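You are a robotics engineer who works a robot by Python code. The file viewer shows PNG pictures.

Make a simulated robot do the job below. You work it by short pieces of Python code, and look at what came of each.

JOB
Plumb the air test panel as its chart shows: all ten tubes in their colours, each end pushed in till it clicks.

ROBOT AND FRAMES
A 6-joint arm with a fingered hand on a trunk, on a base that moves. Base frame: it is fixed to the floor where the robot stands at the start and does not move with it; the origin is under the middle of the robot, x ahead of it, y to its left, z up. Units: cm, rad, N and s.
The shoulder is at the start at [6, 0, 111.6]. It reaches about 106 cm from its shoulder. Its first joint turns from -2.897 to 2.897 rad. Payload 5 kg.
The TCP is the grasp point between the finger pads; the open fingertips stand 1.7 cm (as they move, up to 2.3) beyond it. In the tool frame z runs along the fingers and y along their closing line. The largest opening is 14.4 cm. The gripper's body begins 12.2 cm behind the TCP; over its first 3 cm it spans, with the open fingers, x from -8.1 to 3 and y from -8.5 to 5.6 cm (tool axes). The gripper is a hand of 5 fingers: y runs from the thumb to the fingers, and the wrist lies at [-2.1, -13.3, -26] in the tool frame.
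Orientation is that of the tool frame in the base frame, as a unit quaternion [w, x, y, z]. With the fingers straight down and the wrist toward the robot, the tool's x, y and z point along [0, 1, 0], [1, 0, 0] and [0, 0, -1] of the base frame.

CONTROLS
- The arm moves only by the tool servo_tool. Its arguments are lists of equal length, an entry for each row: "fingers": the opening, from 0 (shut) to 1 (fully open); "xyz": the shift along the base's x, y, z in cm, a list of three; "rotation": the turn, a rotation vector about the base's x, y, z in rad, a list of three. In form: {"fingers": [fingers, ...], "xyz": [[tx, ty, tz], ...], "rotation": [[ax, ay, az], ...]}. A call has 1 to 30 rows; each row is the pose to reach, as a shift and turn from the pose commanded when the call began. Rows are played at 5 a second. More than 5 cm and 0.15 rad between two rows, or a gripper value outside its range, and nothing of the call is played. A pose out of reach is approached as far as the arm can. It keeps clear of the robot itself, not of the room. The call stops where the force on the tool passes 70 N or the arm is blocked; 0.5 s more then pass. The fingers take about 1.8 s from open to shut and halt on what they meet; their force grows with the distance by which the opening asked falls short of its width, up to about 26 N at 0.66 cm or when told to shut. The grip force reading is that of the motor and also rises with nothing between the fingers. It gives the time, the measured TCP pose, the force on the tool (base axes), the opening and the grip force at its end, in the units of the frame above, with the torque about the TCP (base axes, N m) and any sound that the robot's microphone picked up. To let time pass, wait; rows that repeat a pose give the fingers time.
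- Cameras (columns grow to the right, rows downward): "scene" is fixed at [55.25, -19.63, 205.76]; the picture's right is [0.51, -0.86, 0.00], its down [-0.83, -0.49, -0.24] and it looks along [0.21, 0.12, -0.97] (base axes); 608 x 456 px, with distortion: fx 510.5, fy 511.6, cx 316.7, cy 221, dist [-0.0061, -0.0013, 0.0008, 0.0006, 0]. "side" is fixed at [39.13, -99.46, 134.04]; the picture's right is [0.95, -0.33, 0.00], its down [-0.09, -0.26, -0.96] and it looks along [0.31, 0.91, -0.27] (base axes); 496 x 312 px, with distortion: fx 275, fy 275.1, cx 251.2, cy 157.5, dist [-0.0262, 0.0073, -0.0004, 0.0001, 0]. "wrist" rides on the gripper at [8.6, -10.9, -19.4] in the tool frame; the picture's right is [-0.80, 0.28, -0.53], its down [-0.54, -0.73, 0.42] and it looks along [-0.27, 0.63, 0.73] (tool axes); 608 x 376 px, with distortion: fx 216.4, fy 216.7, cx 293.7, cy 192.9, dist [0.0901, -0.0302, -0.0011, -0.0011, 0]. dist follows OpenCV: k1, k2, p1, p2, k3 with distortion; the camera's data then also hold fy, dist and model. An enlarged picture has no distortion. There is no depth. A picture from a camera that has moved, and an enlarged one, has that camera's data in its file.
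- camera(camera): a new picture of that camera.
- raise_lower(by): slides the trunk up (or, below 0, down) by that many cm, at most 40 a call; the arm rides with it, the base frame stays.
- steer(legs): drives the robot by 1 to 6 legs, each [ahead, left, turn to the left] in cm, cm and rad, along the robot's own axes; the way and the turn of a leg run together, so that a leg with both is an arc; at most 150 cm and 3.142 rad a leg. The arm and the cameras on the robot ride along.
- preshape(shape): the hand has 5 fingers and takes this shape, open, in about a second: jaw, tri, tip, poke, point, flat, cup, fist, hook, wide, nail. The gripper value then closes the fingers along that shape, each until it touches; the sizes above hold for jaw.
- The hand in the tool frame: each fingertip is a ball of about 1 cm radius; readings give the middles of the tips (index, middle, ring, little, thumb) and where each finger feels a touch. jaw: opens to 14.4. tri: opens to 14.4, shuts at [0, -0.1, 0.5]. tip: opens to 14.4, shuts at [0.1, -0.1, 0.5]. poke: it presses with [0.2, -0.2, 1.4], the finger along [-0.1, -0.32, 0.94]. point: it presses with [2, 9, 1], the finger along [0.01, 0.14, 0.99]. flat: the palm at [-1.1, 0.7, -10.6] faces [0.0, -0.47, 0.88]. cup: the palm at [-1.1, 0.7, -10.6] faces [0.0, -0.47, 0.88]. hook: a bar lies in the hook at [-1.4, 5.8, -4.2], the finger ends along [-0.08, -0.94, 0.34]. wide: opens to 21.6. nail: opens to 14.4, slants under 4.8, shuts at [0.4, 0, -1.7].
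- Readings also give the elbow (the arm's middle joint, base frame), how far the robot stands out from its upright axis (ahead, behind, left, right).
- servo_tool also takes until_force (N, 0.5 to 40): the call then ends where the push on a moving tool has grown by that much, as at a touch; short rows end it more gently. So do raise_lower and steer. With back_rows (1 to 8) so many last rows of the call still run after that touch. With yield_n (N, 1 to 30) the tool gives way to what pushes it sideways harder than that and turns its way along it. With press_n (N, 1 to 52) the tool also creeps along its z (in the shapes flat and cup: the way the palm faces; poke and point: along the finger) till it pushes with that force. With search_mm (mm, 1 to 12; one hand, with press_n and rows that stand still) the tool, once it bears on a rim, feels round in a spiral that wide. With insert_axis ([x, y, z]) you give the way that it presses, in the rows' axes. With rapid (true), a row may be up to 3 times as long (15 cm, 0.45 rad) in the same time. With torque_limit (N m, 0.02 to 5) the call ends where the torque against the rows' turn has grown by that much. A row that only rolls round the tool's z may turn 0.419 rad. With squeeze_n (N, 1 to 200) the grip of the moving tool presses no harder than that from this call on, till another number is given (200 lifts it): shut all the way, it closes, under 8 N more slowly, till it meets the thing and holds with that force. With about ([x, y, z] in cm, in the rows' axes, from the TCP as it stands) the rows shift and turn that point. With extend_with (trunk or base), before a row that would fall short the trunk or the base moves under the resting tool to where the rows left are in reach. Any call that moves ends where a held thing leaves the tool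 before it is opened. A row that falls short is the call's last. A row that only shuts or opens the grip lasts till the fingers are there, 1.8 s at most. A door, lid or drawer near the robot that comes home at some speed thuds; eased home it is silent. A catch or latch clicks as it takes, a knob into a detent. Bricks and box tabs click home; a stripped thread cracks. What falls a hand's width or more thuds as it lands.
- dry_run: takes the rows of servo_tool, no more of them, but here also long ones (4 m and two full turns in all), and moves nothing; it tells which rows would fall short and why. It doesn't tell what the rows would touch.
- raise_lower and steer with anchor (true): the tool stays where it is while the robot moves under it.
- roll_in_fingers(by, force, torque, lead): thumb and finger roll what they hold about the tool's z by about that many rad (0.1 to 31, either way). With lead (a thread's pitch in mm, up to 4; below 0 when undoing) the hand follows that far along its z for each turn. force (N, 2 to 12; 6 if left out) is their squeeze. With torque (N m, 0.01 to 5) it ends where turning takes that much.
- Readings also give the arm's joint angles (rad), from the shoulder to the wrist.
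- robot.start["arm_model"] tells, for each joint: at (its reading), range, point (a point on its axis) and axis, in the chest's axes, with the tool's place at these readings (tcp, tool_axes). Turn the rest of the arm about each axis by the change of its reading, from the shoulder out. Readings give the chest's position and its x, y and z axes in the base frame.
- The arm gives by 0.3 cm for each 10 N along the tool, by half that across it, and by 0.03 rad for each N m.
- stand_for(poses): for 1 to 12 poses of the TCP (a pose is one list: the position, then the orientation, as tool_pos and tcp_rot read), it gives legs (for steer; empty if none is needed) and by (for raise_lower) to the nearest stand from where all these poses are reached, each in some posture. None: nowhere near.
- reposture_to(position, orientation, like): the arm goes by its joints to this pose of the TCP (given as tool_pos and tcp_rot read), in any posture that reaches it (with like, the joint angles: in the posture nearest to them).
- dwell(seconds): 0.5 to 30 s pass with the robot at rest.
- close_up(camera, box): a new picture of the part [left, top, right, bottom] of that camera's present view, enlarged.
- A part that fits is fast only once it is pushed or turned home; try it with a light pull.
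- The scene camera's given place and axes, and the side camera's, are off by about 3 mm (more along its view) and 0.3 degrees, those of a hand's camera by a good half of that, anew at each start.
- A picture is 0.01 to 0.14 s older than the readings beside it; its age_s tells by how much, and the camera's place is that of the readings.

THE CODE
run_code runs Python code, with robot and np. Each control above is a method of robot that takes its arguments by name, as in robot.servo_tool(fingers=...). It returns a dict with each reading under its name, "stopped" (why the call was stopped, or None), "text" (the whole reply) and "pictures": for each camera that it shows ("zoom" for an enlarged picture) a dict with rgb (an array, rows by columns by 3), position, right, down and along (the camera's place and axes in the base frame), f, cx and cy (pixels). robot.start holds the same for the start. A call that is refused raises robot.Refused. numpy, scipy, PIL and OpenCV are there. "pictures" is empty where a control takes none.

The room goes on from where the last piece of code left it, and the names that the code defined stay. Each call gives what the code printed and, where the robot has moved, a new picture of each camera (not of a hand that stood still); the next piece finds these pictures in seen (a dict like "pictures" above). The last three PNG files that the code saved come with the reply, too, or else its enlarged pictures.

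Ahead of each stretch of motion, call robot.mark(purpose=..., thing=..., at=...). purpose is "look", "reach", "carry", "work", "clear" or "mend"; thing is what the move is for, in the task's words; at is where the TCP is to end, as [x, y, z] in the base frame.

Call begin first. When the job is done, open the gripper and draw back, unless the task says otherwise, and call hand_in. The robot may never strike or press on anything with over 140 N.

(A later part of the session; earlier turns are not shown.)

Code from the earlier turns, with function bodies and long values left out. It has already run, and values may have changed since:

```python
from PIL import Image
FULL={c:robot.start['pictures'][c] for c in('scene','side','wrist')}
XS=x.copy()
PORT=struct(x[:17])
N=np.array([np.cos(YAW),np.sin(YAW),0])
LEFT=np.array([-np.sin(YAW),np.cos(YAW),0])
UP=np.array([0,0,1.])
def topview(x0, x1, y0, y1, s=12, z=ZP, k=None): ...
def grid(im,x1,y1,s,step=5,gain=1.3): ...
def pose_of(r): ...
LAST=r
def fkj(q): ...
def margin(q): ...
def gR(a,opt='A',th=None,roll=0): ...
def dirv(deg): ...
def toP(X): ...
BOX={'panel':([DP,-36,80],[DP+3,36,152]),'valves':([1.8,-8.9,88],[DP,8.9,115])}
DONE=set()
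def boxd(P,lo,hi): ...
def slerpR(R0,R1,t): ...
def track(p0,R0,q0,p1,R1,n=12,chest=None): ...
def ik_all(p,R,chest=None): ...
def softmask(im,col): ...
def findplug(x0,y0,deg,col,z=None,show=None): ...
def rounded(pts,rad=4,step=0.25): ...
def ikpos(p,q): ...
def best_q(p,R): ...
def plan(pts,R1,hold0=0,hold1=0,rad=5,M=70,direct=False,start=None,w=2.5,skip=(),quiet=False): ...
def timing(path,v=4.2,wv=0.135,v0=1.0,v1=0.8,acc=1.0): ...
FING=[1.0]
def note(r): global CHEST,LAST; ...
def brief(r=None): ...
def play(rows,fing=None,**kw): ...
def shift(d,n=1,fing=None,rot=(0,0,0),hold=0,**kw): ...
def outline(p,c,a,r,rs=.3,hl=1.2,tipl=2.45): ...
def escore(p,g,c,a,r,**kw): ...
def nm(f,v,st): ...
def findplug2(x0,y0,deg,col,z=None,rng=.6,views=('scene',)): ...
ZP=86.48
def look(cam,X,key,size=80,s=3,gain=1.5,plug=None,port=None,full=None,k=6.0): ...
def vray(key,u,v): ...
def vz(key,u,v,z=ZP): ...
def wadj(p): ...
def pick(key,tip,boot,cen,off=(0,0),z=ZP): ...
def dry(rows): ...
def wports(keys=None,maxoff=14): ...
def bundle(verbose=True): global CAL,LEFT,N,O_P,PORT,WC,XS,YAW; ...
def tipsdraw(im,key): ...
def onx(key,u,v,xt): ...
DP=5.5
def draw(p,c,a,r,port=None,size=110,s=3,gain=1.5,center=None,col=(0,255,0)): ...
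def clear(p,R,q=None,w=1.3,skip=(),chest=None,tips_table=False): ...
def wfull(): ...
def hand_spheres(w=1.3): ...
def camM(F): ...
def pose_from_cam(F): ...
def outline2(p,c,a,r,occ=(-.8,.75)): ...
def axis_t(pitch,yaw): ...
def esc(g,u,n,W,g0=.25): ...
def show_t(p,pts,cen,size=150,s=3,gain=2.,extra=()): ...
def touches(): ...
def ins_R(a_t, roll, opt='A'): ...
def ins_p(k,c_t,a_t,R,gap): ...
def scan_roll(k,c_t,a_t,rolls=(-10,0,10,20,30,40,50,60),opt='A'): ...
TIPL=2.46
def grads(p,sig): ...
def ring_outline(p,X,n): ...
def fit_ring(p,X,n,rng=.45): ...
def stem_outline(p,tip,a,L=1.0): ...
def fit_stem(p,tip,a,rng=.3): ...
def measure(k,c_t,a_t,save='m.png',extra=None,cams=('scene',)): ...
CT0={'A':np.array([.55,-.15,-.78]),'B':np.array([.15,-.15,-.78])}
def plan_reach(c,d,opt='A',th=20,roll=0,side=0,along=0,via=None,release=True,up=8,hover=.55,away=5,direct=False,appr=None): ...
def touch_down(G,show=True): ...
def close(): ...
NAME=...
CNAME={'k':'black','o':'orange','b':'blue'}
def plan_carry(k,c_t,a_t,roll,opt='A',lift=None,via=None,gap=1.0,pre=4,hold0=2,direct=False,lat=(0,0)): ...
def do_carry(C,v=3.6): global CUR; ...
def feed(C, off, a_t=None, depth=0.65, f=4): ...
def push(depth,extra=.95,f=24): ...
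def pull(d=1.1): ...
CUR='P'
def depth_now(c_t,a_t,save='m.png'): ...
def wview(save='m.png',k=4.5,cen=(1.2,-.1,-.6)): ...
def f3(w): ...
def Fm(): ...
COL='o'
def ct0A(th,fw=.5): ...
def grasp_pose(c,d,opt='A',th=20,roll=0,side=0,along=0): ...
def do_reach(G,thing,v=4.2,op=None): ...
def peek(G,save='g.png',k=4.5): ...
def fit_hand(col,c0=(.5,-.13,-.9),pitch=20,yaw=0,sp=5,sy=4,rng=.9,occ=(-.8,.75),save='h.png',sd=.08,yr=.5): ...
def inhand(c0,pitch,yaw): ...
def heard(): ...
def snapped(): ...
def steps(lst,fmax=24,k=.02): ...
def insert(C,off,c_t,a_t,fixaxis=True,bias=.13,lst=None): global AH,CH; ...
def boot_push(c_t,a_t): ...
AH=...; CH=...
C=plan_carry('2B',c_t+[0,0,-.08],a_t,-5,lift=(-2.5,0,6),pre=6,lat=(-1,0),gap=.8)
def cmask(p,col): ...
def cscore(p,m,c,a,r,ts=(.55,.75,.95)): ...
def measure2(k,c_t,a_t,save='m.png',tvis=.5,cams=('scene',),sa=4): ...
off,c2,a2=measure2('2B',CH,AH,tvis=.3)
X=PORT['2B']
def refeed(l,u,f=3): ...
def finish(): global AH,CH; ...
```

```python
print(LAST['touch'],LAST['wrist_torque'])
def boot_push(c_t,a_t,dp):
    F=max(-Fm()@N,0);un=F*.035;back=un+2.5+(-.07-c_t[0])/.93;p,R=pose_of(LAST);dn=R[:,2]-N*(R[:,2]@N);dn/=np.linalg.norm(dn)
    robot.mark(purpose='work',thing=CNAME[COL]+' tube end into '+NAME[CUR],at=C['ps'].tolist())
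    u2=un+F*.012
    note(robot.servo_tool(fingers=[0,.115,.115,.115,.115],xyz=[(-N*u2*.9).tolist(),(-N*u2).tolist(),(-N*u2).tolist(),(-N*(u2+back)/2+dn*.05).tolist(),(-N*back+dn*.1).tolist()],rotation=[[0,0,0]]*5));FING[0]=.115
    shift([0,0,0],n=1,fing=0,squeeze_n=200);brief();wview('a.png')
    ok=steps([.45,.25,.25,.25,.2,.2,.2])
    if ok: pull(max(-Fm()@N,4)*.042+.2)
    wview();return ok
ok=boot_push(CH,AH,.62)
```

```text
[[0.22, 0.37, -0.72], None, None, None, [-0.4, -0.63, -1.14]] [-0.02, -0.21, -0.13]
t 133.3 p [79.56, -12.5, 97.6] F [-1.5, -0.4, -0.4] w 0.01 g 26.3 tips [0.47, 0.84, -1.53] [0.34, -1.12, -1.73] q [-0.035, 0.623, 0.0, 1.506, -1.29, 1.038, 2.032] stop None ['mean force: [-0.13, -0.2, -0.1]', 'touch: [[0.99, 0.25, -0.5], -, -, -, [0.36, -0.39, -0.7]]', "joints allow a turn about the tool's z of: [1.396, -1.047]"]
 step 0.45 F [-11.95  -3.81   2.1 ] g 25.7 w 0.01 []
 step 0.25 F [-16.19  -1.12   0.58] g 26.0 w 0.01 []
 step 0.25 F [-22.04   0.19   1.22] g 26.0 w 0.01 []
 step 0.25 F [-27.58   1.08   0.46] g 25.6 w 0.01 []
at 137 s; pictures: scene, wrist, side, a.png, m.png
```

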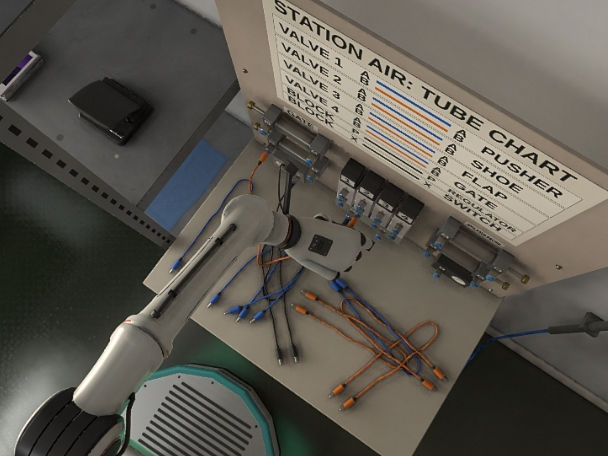

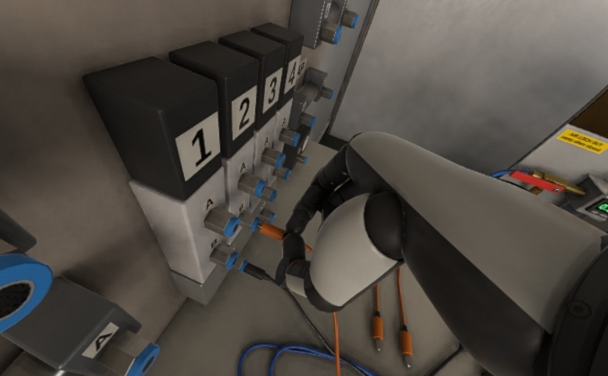

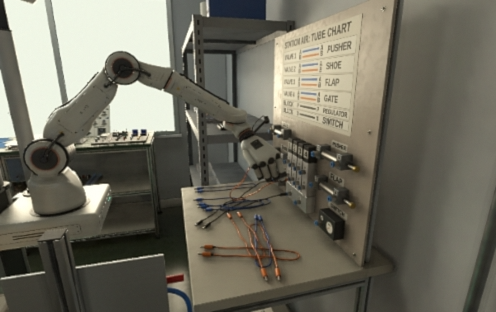

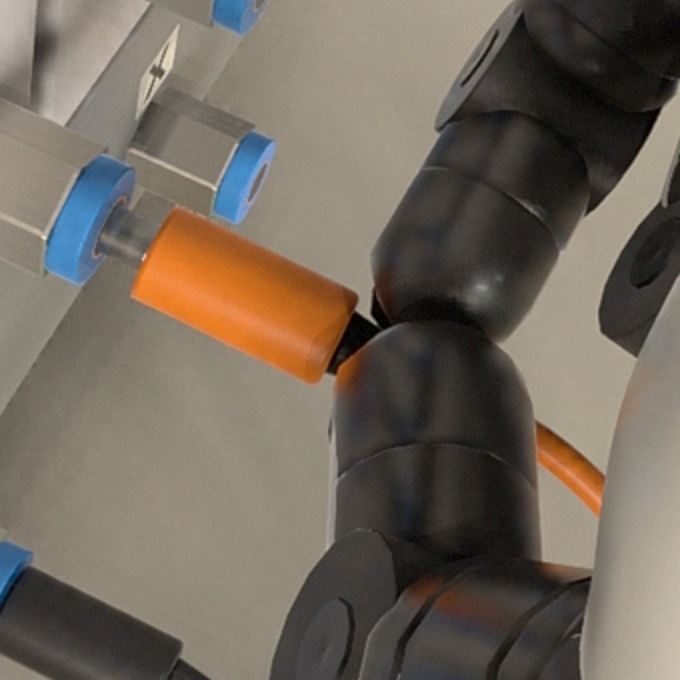

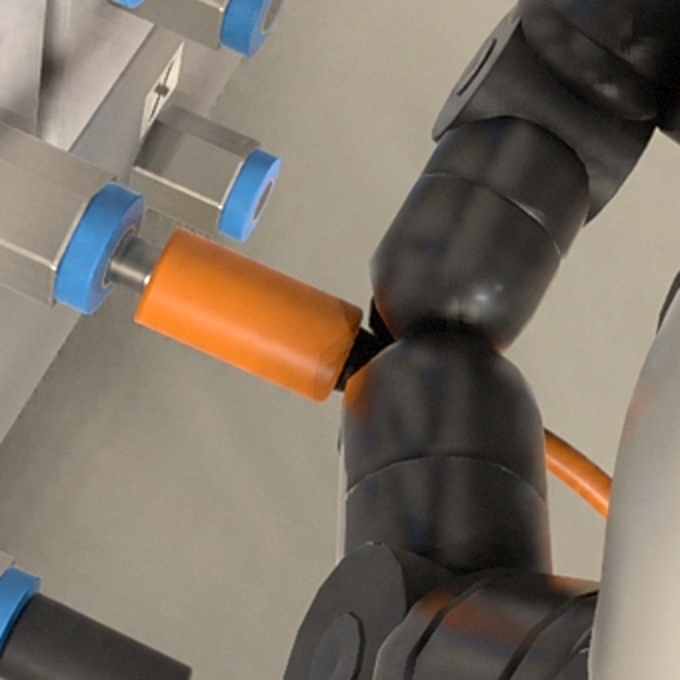

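```python
def Mc(k=None):
    p,R=pose_of(LAST);c=PORT[k or CUR]+N*.35;return np.array(LAST['wrist_torque'])*100+np.cross(p-c,Fm())
print(LAST['touch'],LAST['wrist_torque'],'F',f3(Fm()),'M(N,left,up)',f3(Mc()))
p,R=pose_of(LAST);at=R.T@N;ct=R.T@(PORT['2B']-N*(2.46-.73)-p)
c2,a2,im=fit_hand('o',ct,np.degrees(np.arctan2(at[2],at[0])),np.degrees(np.arcsin(at[1])),sp=3,sy=3,occ=(0,0),rng=.3,save=None)
off,c2,a2=measure2('2B',c2,a2,tvis=-1.0)
X=PORT['2B'];pl=(X-N*(2.46-.73),N)
Image.fromarray(np.hstack([look('scene',X-N*1.3,'c',size=64,s=5,gain=1.8,plug=pl,port=X),look('side',X-N*1.3,'s',size=40,s=8,gain=2.2,plug=pl,port=X)])).save('a.png')
```

```text
[[0.67, -0.06, -0.73], None, None, None, [0.18, -0.48, -0.67]] [0.04, -0.17, 0.1] F [-27.58   1.08   0.46] M(N,left,up) [ 6.04 16.23 -2.76]
in hand c [ 2.171 -0.176 -0.167] pitch 22.1 yaw 4.5 score 0.579
tip-port wrist only [0.74 0.01 0.02] joint [0.78 0.05 0.05] axis deg (left,up) [3.72 4.43] was [0.9  1.16] c [ 2.16 -0.11 -0.04] score 1.48
at 137 s; pictures: m.png, a.png
```

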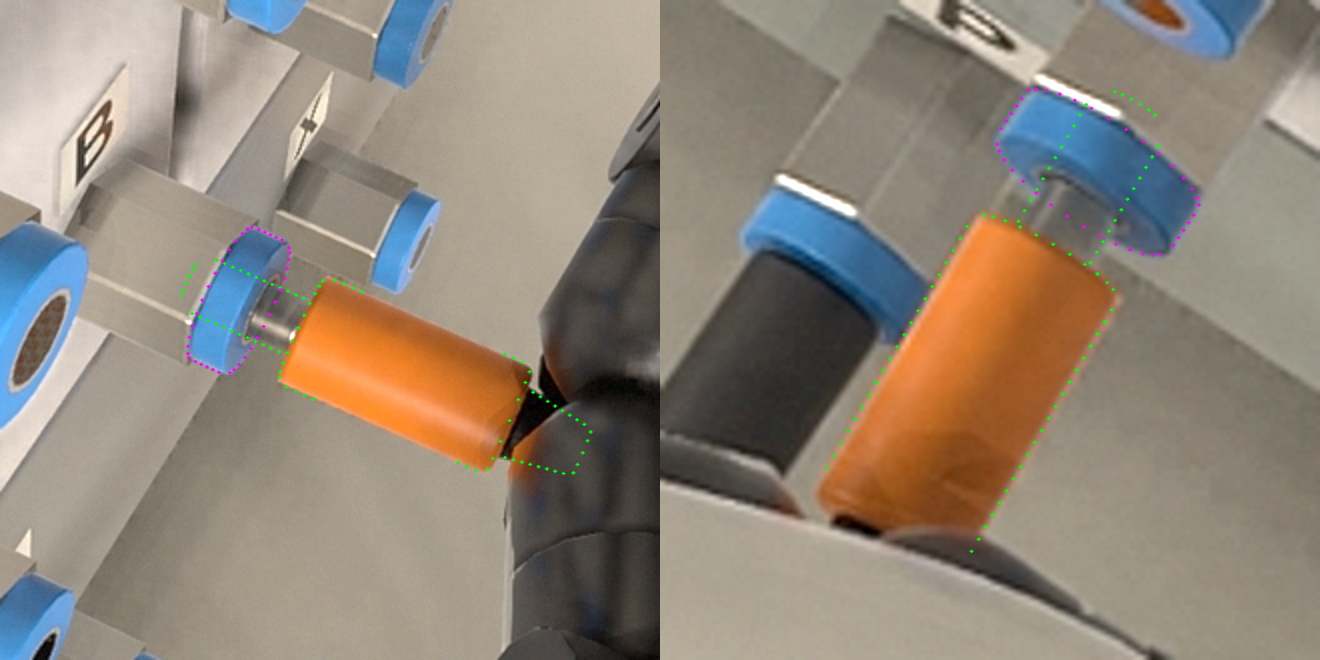

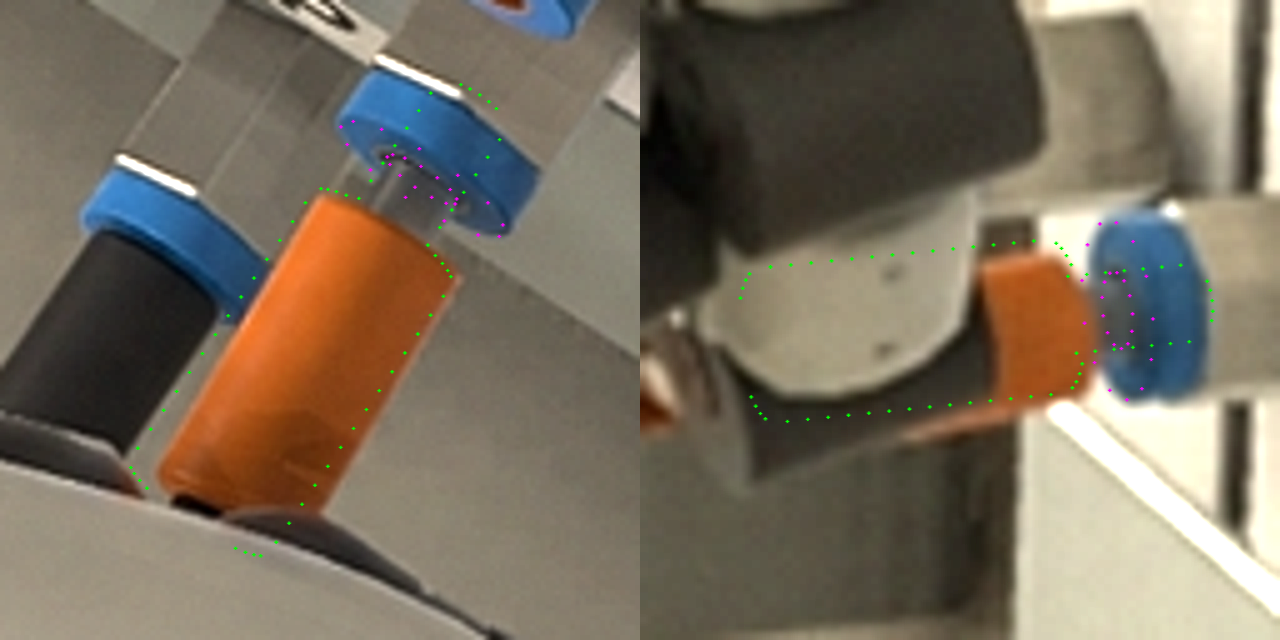

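```python
def steps(lst,fmax=24,k=.025,first=None):
    for i,st in enumerate(lst):
        F=Fm()
        if -F@N>fmax and st>0: break
        p,R=pose_of(LAST);L=max(abs((PORT[CUR]+N*.35-p-R@[.35,0,-.9])@N),1.8)
        lat=np.cross(N,Mc())/L*k if 'mean force' in LAST else np.zeros(3)
        if np.linalg.norm(lat)>.13: lat*=.13/np.linalg.norm(lat)
        if i==0 and first is not None: lat=first
        n=max(1,int(np.ceil(st/.3)))
        shift(N*st+lat,n=n,hold=2)
        print(' step',round(st,2),'lat',f3(lat)[1:],'F',f3(Fm()),'M',f3(Mc())[1:].round(1),'g',LAST['grip_force'],'w',LAST['width'],heard())
        if snapped(): return True
    return False
ok=steps([-.5,.2,.2,.2,.2,.2],first=UP*.2+LEFT*.14)
if ok: pull(max(-Fm()@N,4)*.042+.2)
wview()
```

```text
step -0.5 lat [0.14 0.2 ] F [-0.64 -0.01  1.8 ] M [ 7.7 -4. ] g 26.1 w 0.01 []
 step 0.2 lat [0.03 0.05] F [-0.56  0.21  1.11] M [ 3.9 -1.7] g 26.4 w 0.01 []
 step 0.2 lat [0.01 0.03] F [-1.16  0.13  2.15] M [ 7.5 -2.5] g 25.8 w 0.01 []
 step 0.2 lat [0.02 0.06] F [-2.58  1.04  3.16] M [ 6.6 -6.6] g 25.7 w 0.01 []
 step 0.2 lat [0.05 0.05] F [-3.78  0.36  4.42] M [13.3 -1.4] g 26.3 w 0.01 []
 step 0.2 lat [0.01 0.12] F [-2.39  0.07  3.31] M [ 8.7 -1.5] g 25.5 w 0.01 []
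at 141 s; pictures: scene, wrist, side, m.png
```

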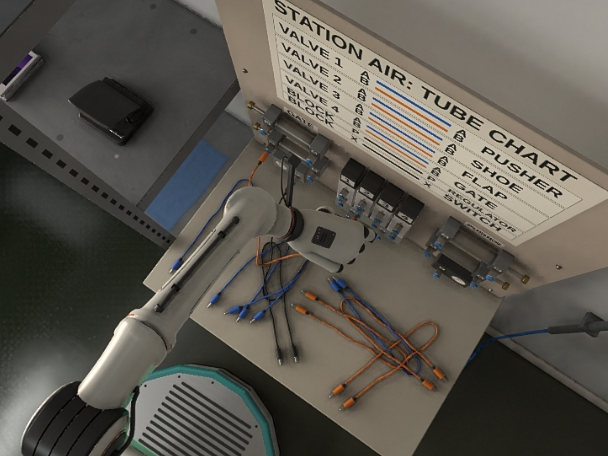

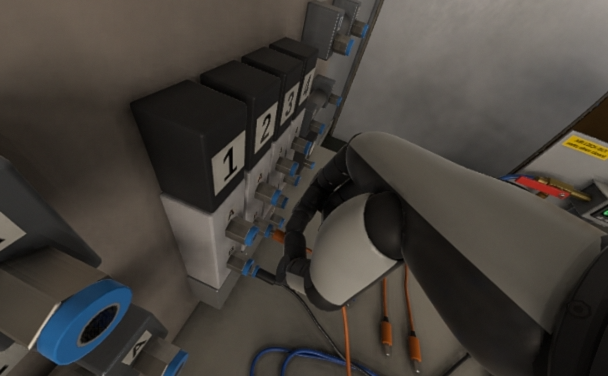

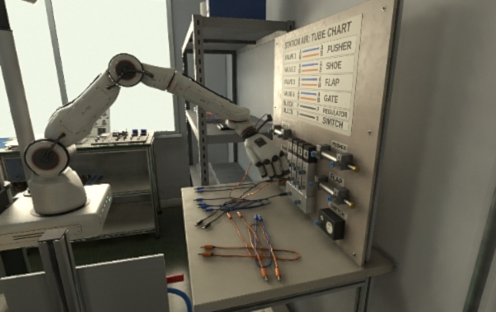

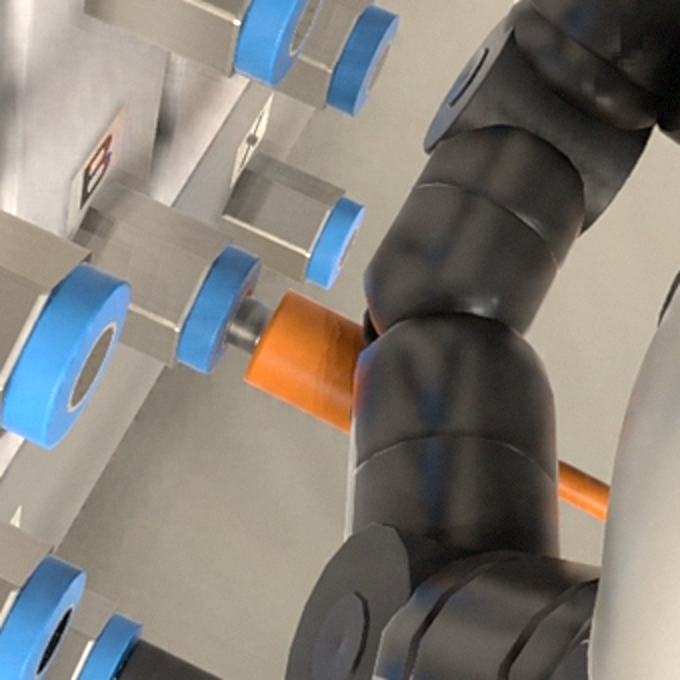

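```python
BALL=np.array([.4,-.08,-1.68])
def deep_regrip(dp,behind=.5,unload=True):
    F=max(-Fm()@N,0);p,R=pose_of(LAST);pc_,_=pose_from_cam(wfull());p=(p+pc_)/2
    tgt=PORT[CUR]-N*(TIPL-dp+behind)-R@BALL
    dlt=tgt-p-N*F*.035;u2=-N*F*.045
    robot.mark(purpose='work',thing=CNAME[COL]+' tube end into '+NAME[CUR],at=C['ps'].tolist())
    rows=([u2*.9] if F>3 else [])+[u2,u2,u2,(u2+dlt)/2,dlt];f=([0] if F>3 else [])+[.14]*5
    print('regrip shift',f3(dlt))
    note(robot.servo_tool(fingers=f,xyz=[r_.tolist() for r_ in rows],rotation=[[0,0,0]]*len(rows)));FING[0]=.14;brief()
deep_regrip(.73);wview('a.png')
X=PORT['2B'];pl=(X-N*(2.46-.73),N)
Image.fromarray(np.hstack([look('scene',X-N*1.3,'c',size=64,s=5,gain=1.8,plug=pl,port=X),look('side',X-N*1.3,'s',size=40,s=8,gain=2.2,plug=pl,port=X)])).save('b.png')
```

```text
regrip shift [ 0.13 -0.14 -1.27]
t 142.7 p [81.52, -12.73, 97.06] F [0.0, -0.4, -0.2] w 2.06 g 0.0 tips [0.48, 2.01, -1.62] [0.27, -2.08, -1.87] q [-0.031, 0.681, 0.0, 1.424, -1.278, 1.049, 2.0] stop None ["joints allow a turn about the tool's z of: [1.047, -1.047]"]
at 143 s; pictures: scene, wrist, side, a.png, b.png
```

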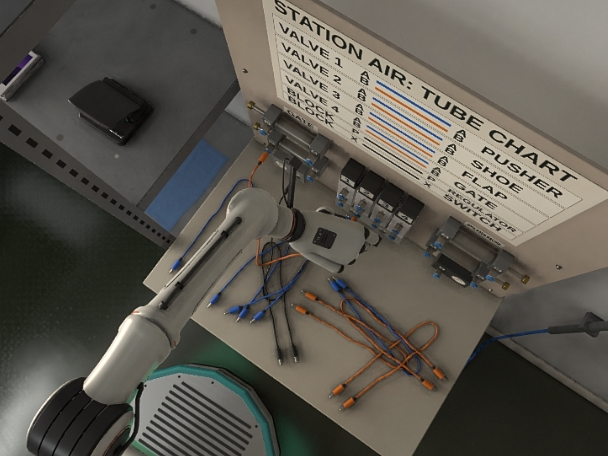

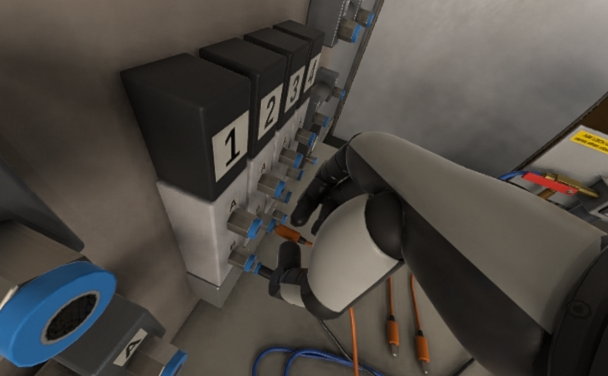

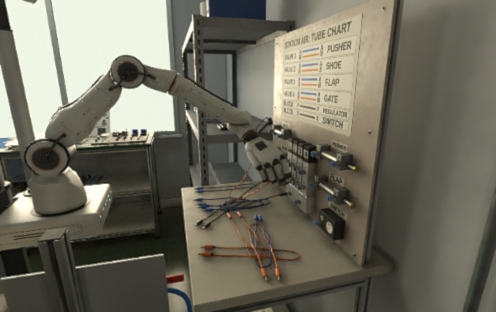

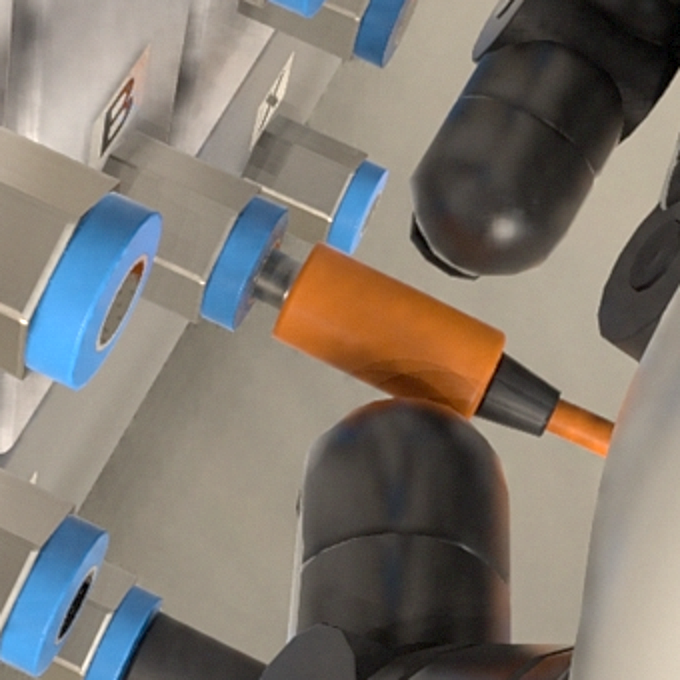

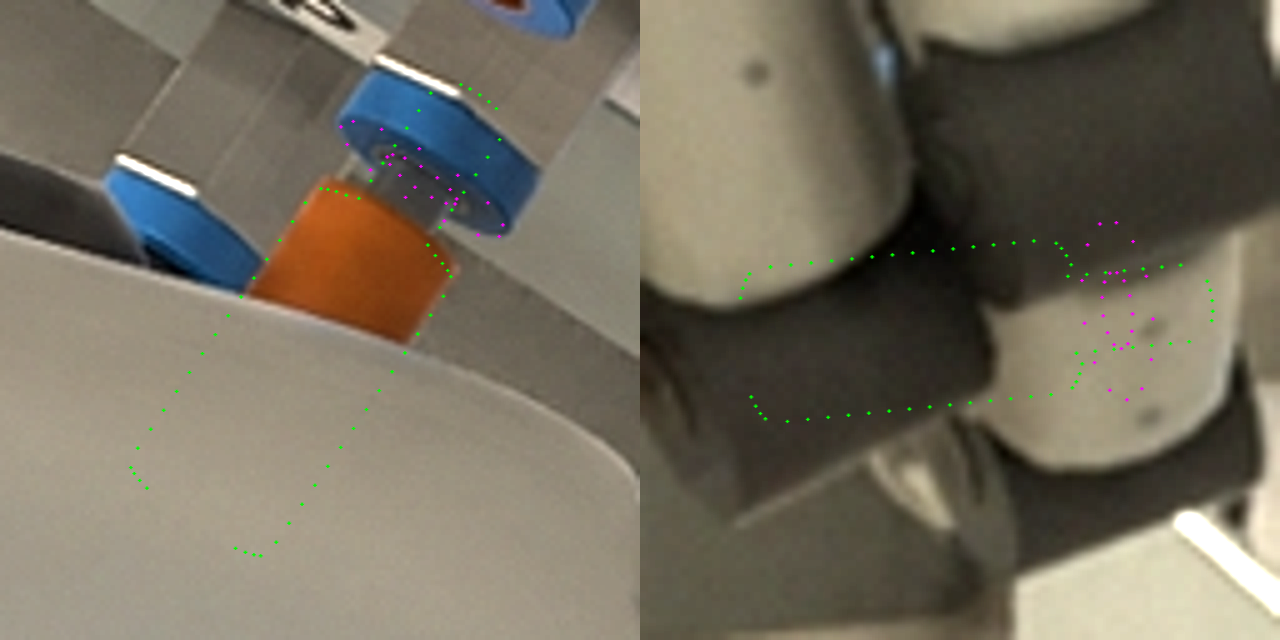

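```python
shift([0,0,0],n=2,fing=0,squeeze_n=200);brief();print('F',f3(Fm()),'M',f3(Mc()));wview('a.png')
ok=steps([.45,.25,.25,.2,.2,.2])
if ok: pull(max(-Fm()@N,4)*.042+.2)
wview()
```

```text
t 144.4 p [81.31, -12.77, 96.94] F [-4.6, -2.8, 0.3] w 0.64 g 26.0 tips [0.79, 1.2, -1.7] [0.43, -1.42, -1.93] q [-0.03, 0.682, 0.0, 1.424, -1.276, 1.052, 2.0] stop None ['mean force: [-0.52, -0.75, -0.05]', 'touch: [[0.78, 0.57, -1.43], -, -, -, [0.24, -0.59, -1.67]]', "joints allow a turn about the tool's z of: [1.047, -1.047]"]
F [-0.48 -0.78 -0.05] M [  5.39 -10.98 -13.1 ]
 step 0.45 lat [ 0.1  -0.08] F [-11.48  -2.82   2.38] M [ 4.5 -7.3] g 26.0 w 0.63 []
 step 0.25 lat [0.08 0.05] F [-13.9   -3.02   2.4 ] M [ 4.6 -0.4] g 25.5 w 0.67 []
 step 0.25 lat [0.   0.05] F [-12.18  -2.87   1.69] M [ 1.1 -1.6] g 26.0 w 0.69 ['heard: snap']
t 147.7 p [81.9, -12.62, 96.88] F [4.1, -3.5, 0.4] w 0.66 g 26.2 tips [0.47, 1.01, -1.74] [0.31, -1.51, -1.94] q [-0.031, 0.689, 0.0, 1.41, -1.276, 1.054, 1.997] stop None ['touch: [[0.65, 0.53, -1.56], -, -, -, [0.29, -0.7, -1.73]]', "joints allow a turn about the tool's z of: [1.047, -1.047]"]
at 148 s; pictures: scene, wrist, side, a.png, m.png
```

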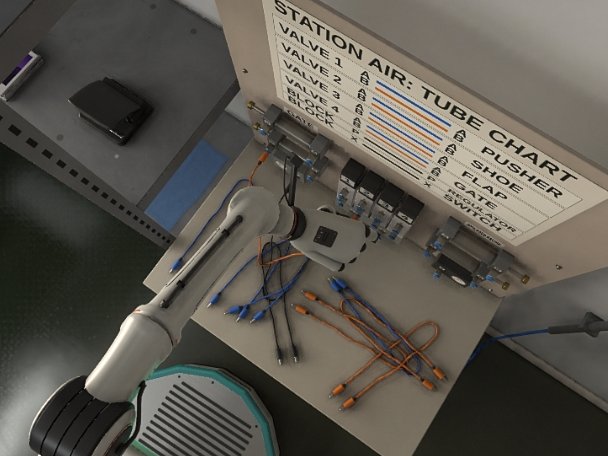

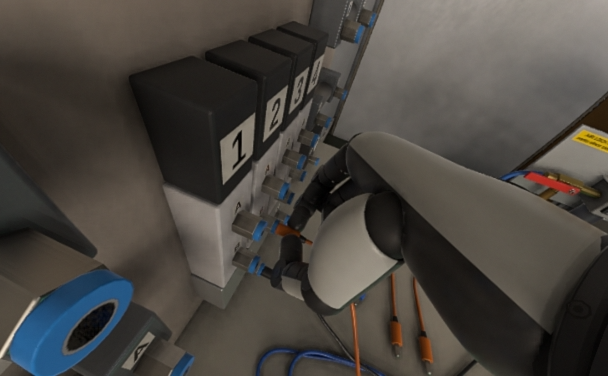

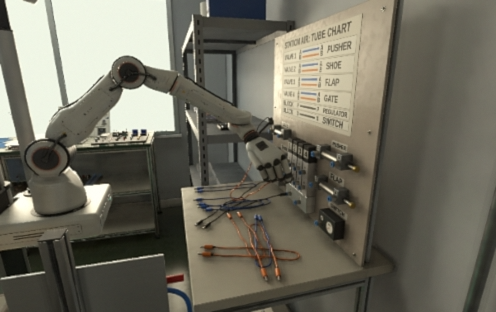

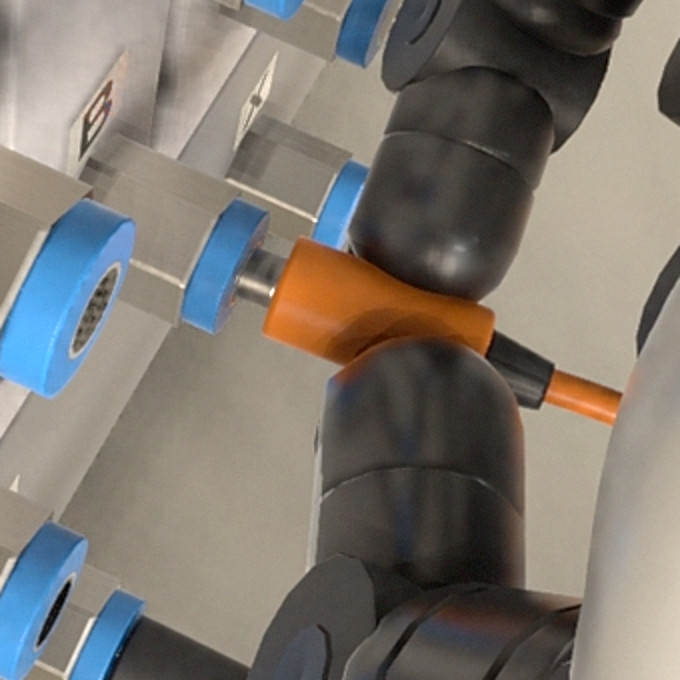

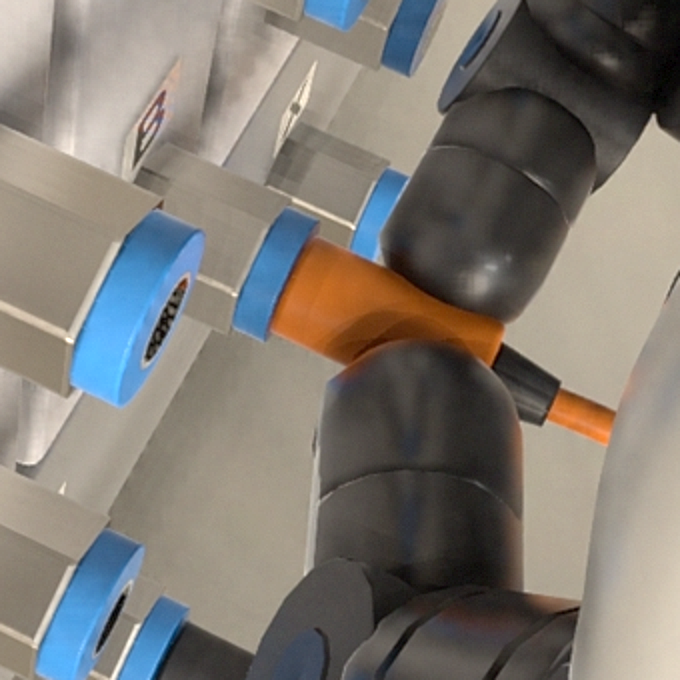

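```python
COL='k'
ims=[look('scene',np.array([50.3,-12.4,ZP]),'K2a'),look('scene',np.array([52.8,-15.0,ZP]),'K2b')]
Image.fromarray(np.hstack(ims)).save('a.png')
tv=topview(44,88,-50,22,14);Image.fromarray(grid(tv,88,22,14)).save('b.png')
```

```text
at 148 s; pictures: a.png, b.png
```

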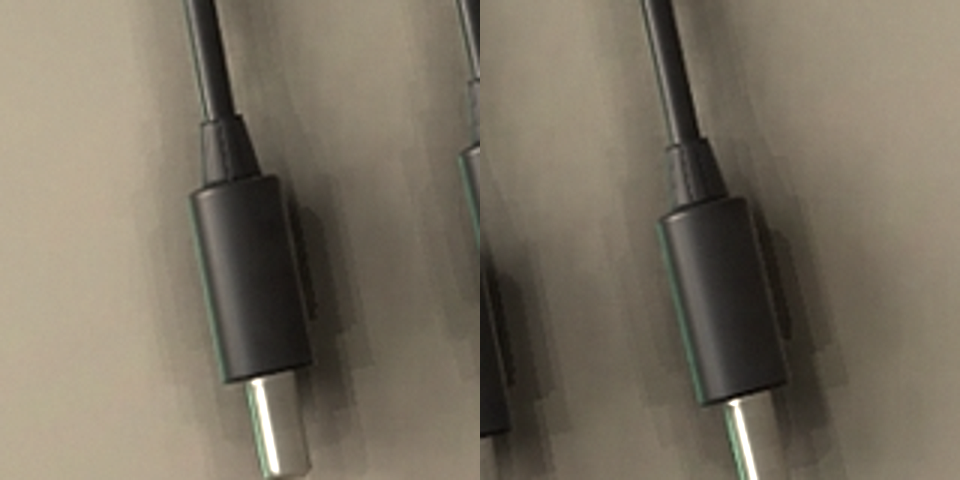

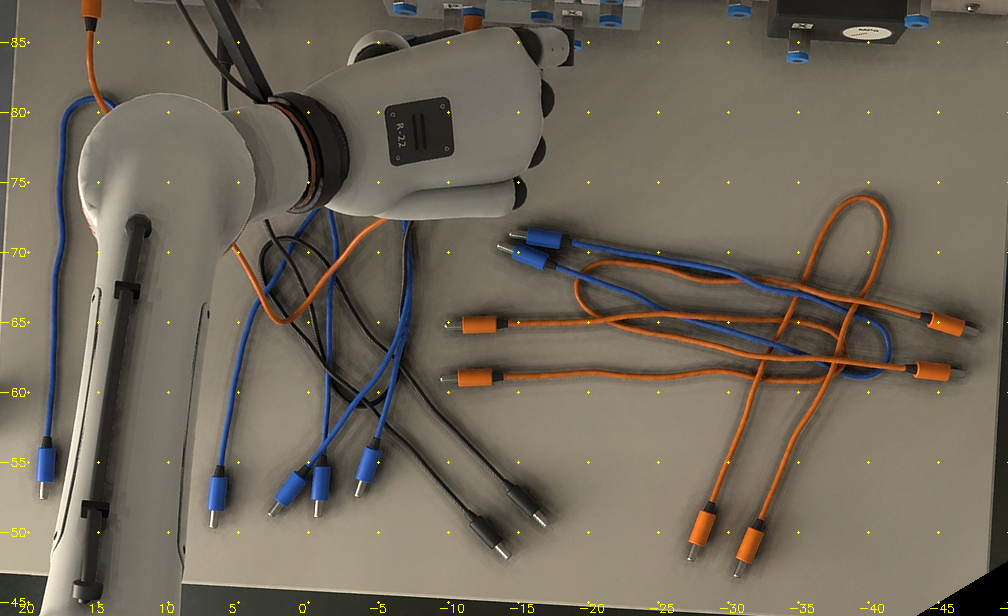

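```python
DONE.update({'P','RP','SB','2B'})
K2a=pick('K2a',(267,372),(222,120),(251,280));K2b=pick('K2b',(743,393),(688,143),(722,301),(480,0))
def scan_roll(k,th,rolls=(-20,-10,0,10,20,30,40,50,60),c_t=None):
    a=axis_t(th,0);c_t=np.array([.5,-.12,-.95]) if c_t is None else c_t
    for ro in rolls:
        R=ins_R(a,ro);p=ins_p(k,c_t,a,R,-1.6);q=best_q(p,R);pd=PORT[k]-N*(TIPL-1.6+.5)-R@BALL
        print(k,th,ro,clear(p,R,q,w=1.3,skip=(k,)),'deep',clear(pd,R,q,w=1.3,skip=(k,)),'open',clear(p-N*.4,R,q,w=2.2,skip=(k,)),None if q is None else (q[[3,4,5,6]].round(1),round(margin(q),2)))
scan_roll('X',20,(0,10,20,30,40,50,60));scan_roll('SX',20)
c,d=K2b
G=plan_reach(c,d+5,'A',20,-7,side=.2,up=9,away=6,via=[(62,-16,104)],hover=.7)
```

```text
K2a [ 49.956 -12.756  86.48 ] -137.6 len 3.13 tip-c 1.14
K2b [ 52.189 -15.403  86.48 ] -135.7 len 3.14 tip-c 1.15
X 20 0 (-1.79, '2B', 4) deep (-2.35, '2B', 4) open (-1.69, '2B', 4) (array([ 1.3, -1.2,  1. ,  1.9]), np.float64(1.08))
X 20 10 (-0.39, '2B', 4) deep (-0.96, '2B', 4) open (-0.55, '2B', 3) (array([ 1.3, -0.9,  1. ,  1.8]), np.float64(1.22))
X 20 20 (0.5, '2B', 3) deep (0.38, '2B', 3) open (0.24, '2B', 3) (array([ 1.2, -0.6,  0.9,  1.6]), np.float64(1.19))
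X 20 30 (0.61, '3B', 3) deep (0.77, 'valves', 31) open (1.07, '3B', 3) (array([ 1.2, -0.4,  1. ,  1.4]), np.float64(1.15))
X 20 40 (0.52, '3B', 2) deep (0.4, 'valves', 31) open (0.72, '3B', 2) (array([ 1.1, -0.2,  1. ,  1.2]), np.float64(1.08))
X 20 50 (-0.71, 'cyl-1112', 31) deep (-0.5, 'cyl-1112', 31) open (-0.57, 'PA', 31) (array([1. , 0. , 1.2, 1. ]), np.float64(1.01))
X 20 60 (-0.71, 'cyl-1112', 31) deep (-1.09, 'PA', 31) open (-0.53, 'PA', 31) (array([0.9, 0.1, 1.3, 0.9]), np.float64(0.91))
SX 20 -20 (-0.86, 'valves', 31) deep (-0.7, 'valves', 31) open (-0.46, 'valves', 31) (array([ 1.2, -1.6,  1.1,  2.1]), np.float64(0.93))
SX 20 -10 (-0.86, 'valves', 31) deep (-0.7, 'valves', 31) open (-0.46, 'valves', 31) (array([ 1.2, -1.4,  1. ,  1.9]), np.float64(1.07))
SX 20 0 (-0.83, 'valves', 31) deep (-0.7, 'valves', 31) open (-0.44, 'valves', 31) (array([ 1.2, -1.1,  0.9,  1.7]), np.float64(1.13))
SX 20 10 (-0.37, 'cyl-1112', 31) deep (-0.15, 'cyl-1112', 31) open (-0.03, 'cyl-1112', 31) (array([ 1.1, -0.8,  0.9,  1.5]), np.float64(1.05))
SX 20 20 (-0.56, 'cyl-1112', 31) deep (-0.55, 'cyl-1112', 31) open (-0.19, 'cyl-1112', 31) (array([ 1. , -0.5,  1. ,  1.3]), np.float64(0.95))
SX 20 30 (-0.45, 'cyl-1112', 31) deep (-0.51, 'cyl-1112', 31) open (-0.1, 'cyl-1112', 31) (array([ 0.9, -0.3,  1.1,  1. ]), np.float64(0.82))
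SX 20 40 (-0.66, 'cyl-1112', 31) deep (-0.55, 'cyl-1112', 31) open (-0.27, 'cyl-1112', 31) (array([ 0.7, -0.2,  1.3,  0.9]), np.float64(0.63))
SX 20 50 (-0.71, 'cyl-1112', 31) deep (-0.55, 'cyl-1112', 31) open (-0.31, 'cyl-1112', 31) None
SX 20 60 (-0.44, 'cyl-1112', 31) deep (-0.52, 'cyl-1112', 31) open (-0.09, 'cyl-1112', 31) None
{'ok': True, 'L': np.float64(42.4), 'rot': 2.4, 'margin': np.float64(0.15), 'j6min': np.float64(1.05), 'j4min': np.float64(1.19), 'clear': (0.01, '3B', 6), 'at': 0.0, 'q': array([ 0.26,  0.98,  1.19, -0.77,  2.27,  2.86])}
at grasp (1.04, 'table', 2)
at 148 s; pictures: none, as the robot has not moved
```

```python
for s_ in(1,-1):
    for z_ in(XS[6],XS[7]):
        nm_=f'cyl{s_}{int(z_)}';rg=lambda a,b:sorted([a*s_,b*s_])
        u=rg(13,27);BOX[nm_]=([2.45,u[0],z_-.8],[DP,u[1],z_+2.0])
        u=rg(13.15,15.85);BOX[nm_+'a']=([2.1,u[0],z_-1.6],[DP,u[1],z_+2.8])
        u=rg(24.15,26.85);BOX[nm_+'b']=([2.1,u[0],z_-1.6],[DP,u[1],z_+2.8])
        u=rg(26,32);BOX[nm_+'r']=([2.9,u[0],z_-.4],[DP,u[1],z_+1.6])
open('/workdir/lib10.py','w').write(r'''
def table_fit(G,save='g.png'):
    # plug lying on the bench, seen from the hand: offset from the wanted place in the pinch
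    p,R=pose_of(LAST);h=p[2]-G['pg'][2];c0=CT0['A']+R.T@(-UP*h)+R.T@(np.cross(UP,dirv(G['d']))*-G.get('side',0))
    c,a,im=fit_hand(COL,c0,G['th'],0,sp=.5,sy=15,occ=(-.3,.3) if h>.3 else (-.5,.4),rng=.5,sd=.02,save=save,yr=.7)
    dlt=R@(c-c0);vd=R@(c0-toolcam(FULL['wrist'])['position']);vd/=np.linalg.norm(vd);dlt=dlt-vd*dlt[2]/vd[2]
    print('offset fwd,left',round(dlt@dirv(G['d']),2),round(dlt@np.cross(UP,dirv(G['d'])),2));return dlt
def land(G,dlt=np.zeros(3)):
    p,R=pose_of(LAST);h=max(p[2]-G['pg'][2],.3)
    rows=[dlt*.7-UP*h*.25,dlt-UP*h*.6]+[dlt-UP*(h*.6+(h*.4+.45)*t) for t in(.33,.67,1)]
    note(robot.servo_tool(fingers=[FING[0]]*5,xyz=[r_.tolist() for r_ in rows],rotation=[[0,0,0]]*5,until_force=2.5));brief();print('plan z',G['pg'][2].round(2))
''')
exec(open('/workdir/lib10.py').read())
G=plan_reach(c,d+4,'A',20,-7,side=.2,up=9,away=6,via=[(62,-16,104)],hover=.8);G['side']=.2
do_reach(G,'black tube end');dlt=table_fit(G)
```

```text
{'ok': True, 'L': np.float64(42.3), 'rot': 2.42, 'margin': np.float64(0.14), 'j6min': np.float64(1.05), 'j4min': np.float64(1.18), 'clear': (0.01, '3B', 6), 'at': 0.0, 'q': array([ 0.27,  0.98,  1.18, -0.76,  2.28,  2.86])}
at grasp (1.04, 'table', 2)
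t 155.3 p [51.83, -15.17, 86.28] F [-0.2, 0.6, -0.5] w 2.29 g 0.1 tips [0.4, 2.24, -1.66] [0.32, -2.17, -1.79] q [0.271, 0.974, 0.0, 1.199, -0.756, 2.269, 2.864] stop None ["joints allow a turn about the tool's z of: [0.0, -3.491]"]
in hand c [-0.002 -0.08  -0.213] pitch 20.3 yaw 3.0 score 0.455
offset fwd,left -0.3 0.05
at 155 s; pictures: scene, wrist, side, g.png
```

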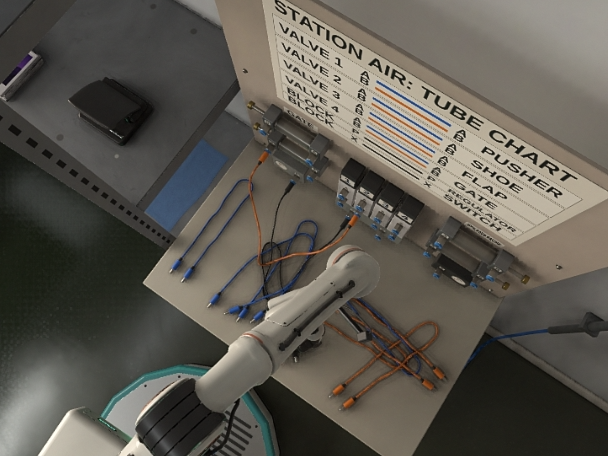

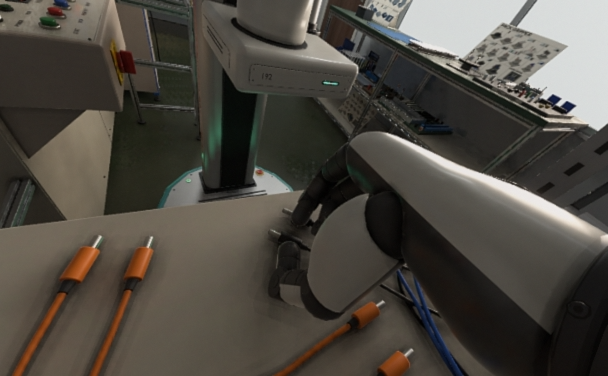

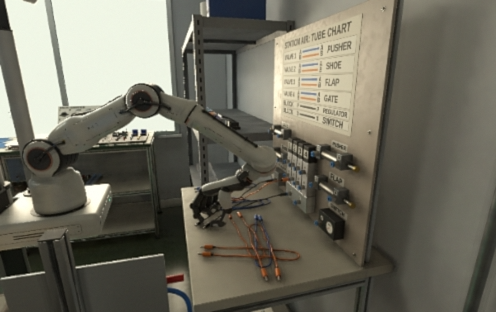

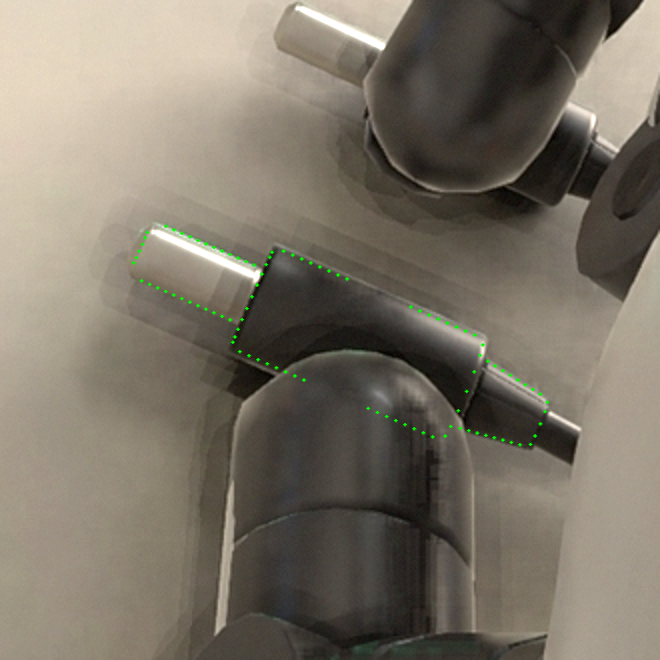

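```python
def grab(G,dlt,tol=.3):
    land(G,dlt)
    if pose_of(LAST)[0][2]>G['pg'][2]+tol: print('HIGH');peek(G);return None
    close();c_t,a_t,_=fit_hand(COL,CT0['A']+[0,0,-.08],G['th'],0,sp=.5,sy=8,rng=.8);return c_t,a_t
r_=grab(G,dlt+np.cross(UP,dirv(G['d']))*.15)
```

```text
t 156.9 p [52.28, -15.05, 85.77] F [-0.1, -0.1, -0.1] w 2.28 g 0.1 tips [0.42, 2.16, -1.63] [0.32, -2.17, -1.79] q [0.265, 0.99, 0.0, 1.182, -0.752, 2.269, 2.866] stop stopped in row 5: the force on the tool changed by as much as was asked; the commanded pose now lies on the row's line, as far along as the tool got ['touch: [[0.0, 3.34, -1.01], -, -, -, -]', "joints allow a turn about the tool's z of: [0.0, -3.491]", "stopped in row 5: the force on the tool changed by as much as was asked; the commanded pose now lies on the row's line, as far along as the tool got"]
plan z 85.6
t 159.7 p [52.25, -14.98, 85.72] F [0.1, 0.6, 1.4] w 0.35 g 6.2 tips [0.46, 1.05, -1.52] [0.35, -1.47, -1.78] q [0.265, 0.993, 0.0, 1.178, -0.752, 2.271, 2.866] stop None ['mean force: [-0.14, 0.82, 1.85]', 'touch: [[0.16, 0.3, -0.94], -, -, -, [-0.03, -0.67, -1.04]]', "joints allow a turn about the tool's z of: [0.0, -3.491]"]
in hand c [ 0.667 -0.134 -0.765] pitch 20.4 yaw 0.9 score 0.405
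at 160 s; pictures: scene, wrist, side, h.png
```

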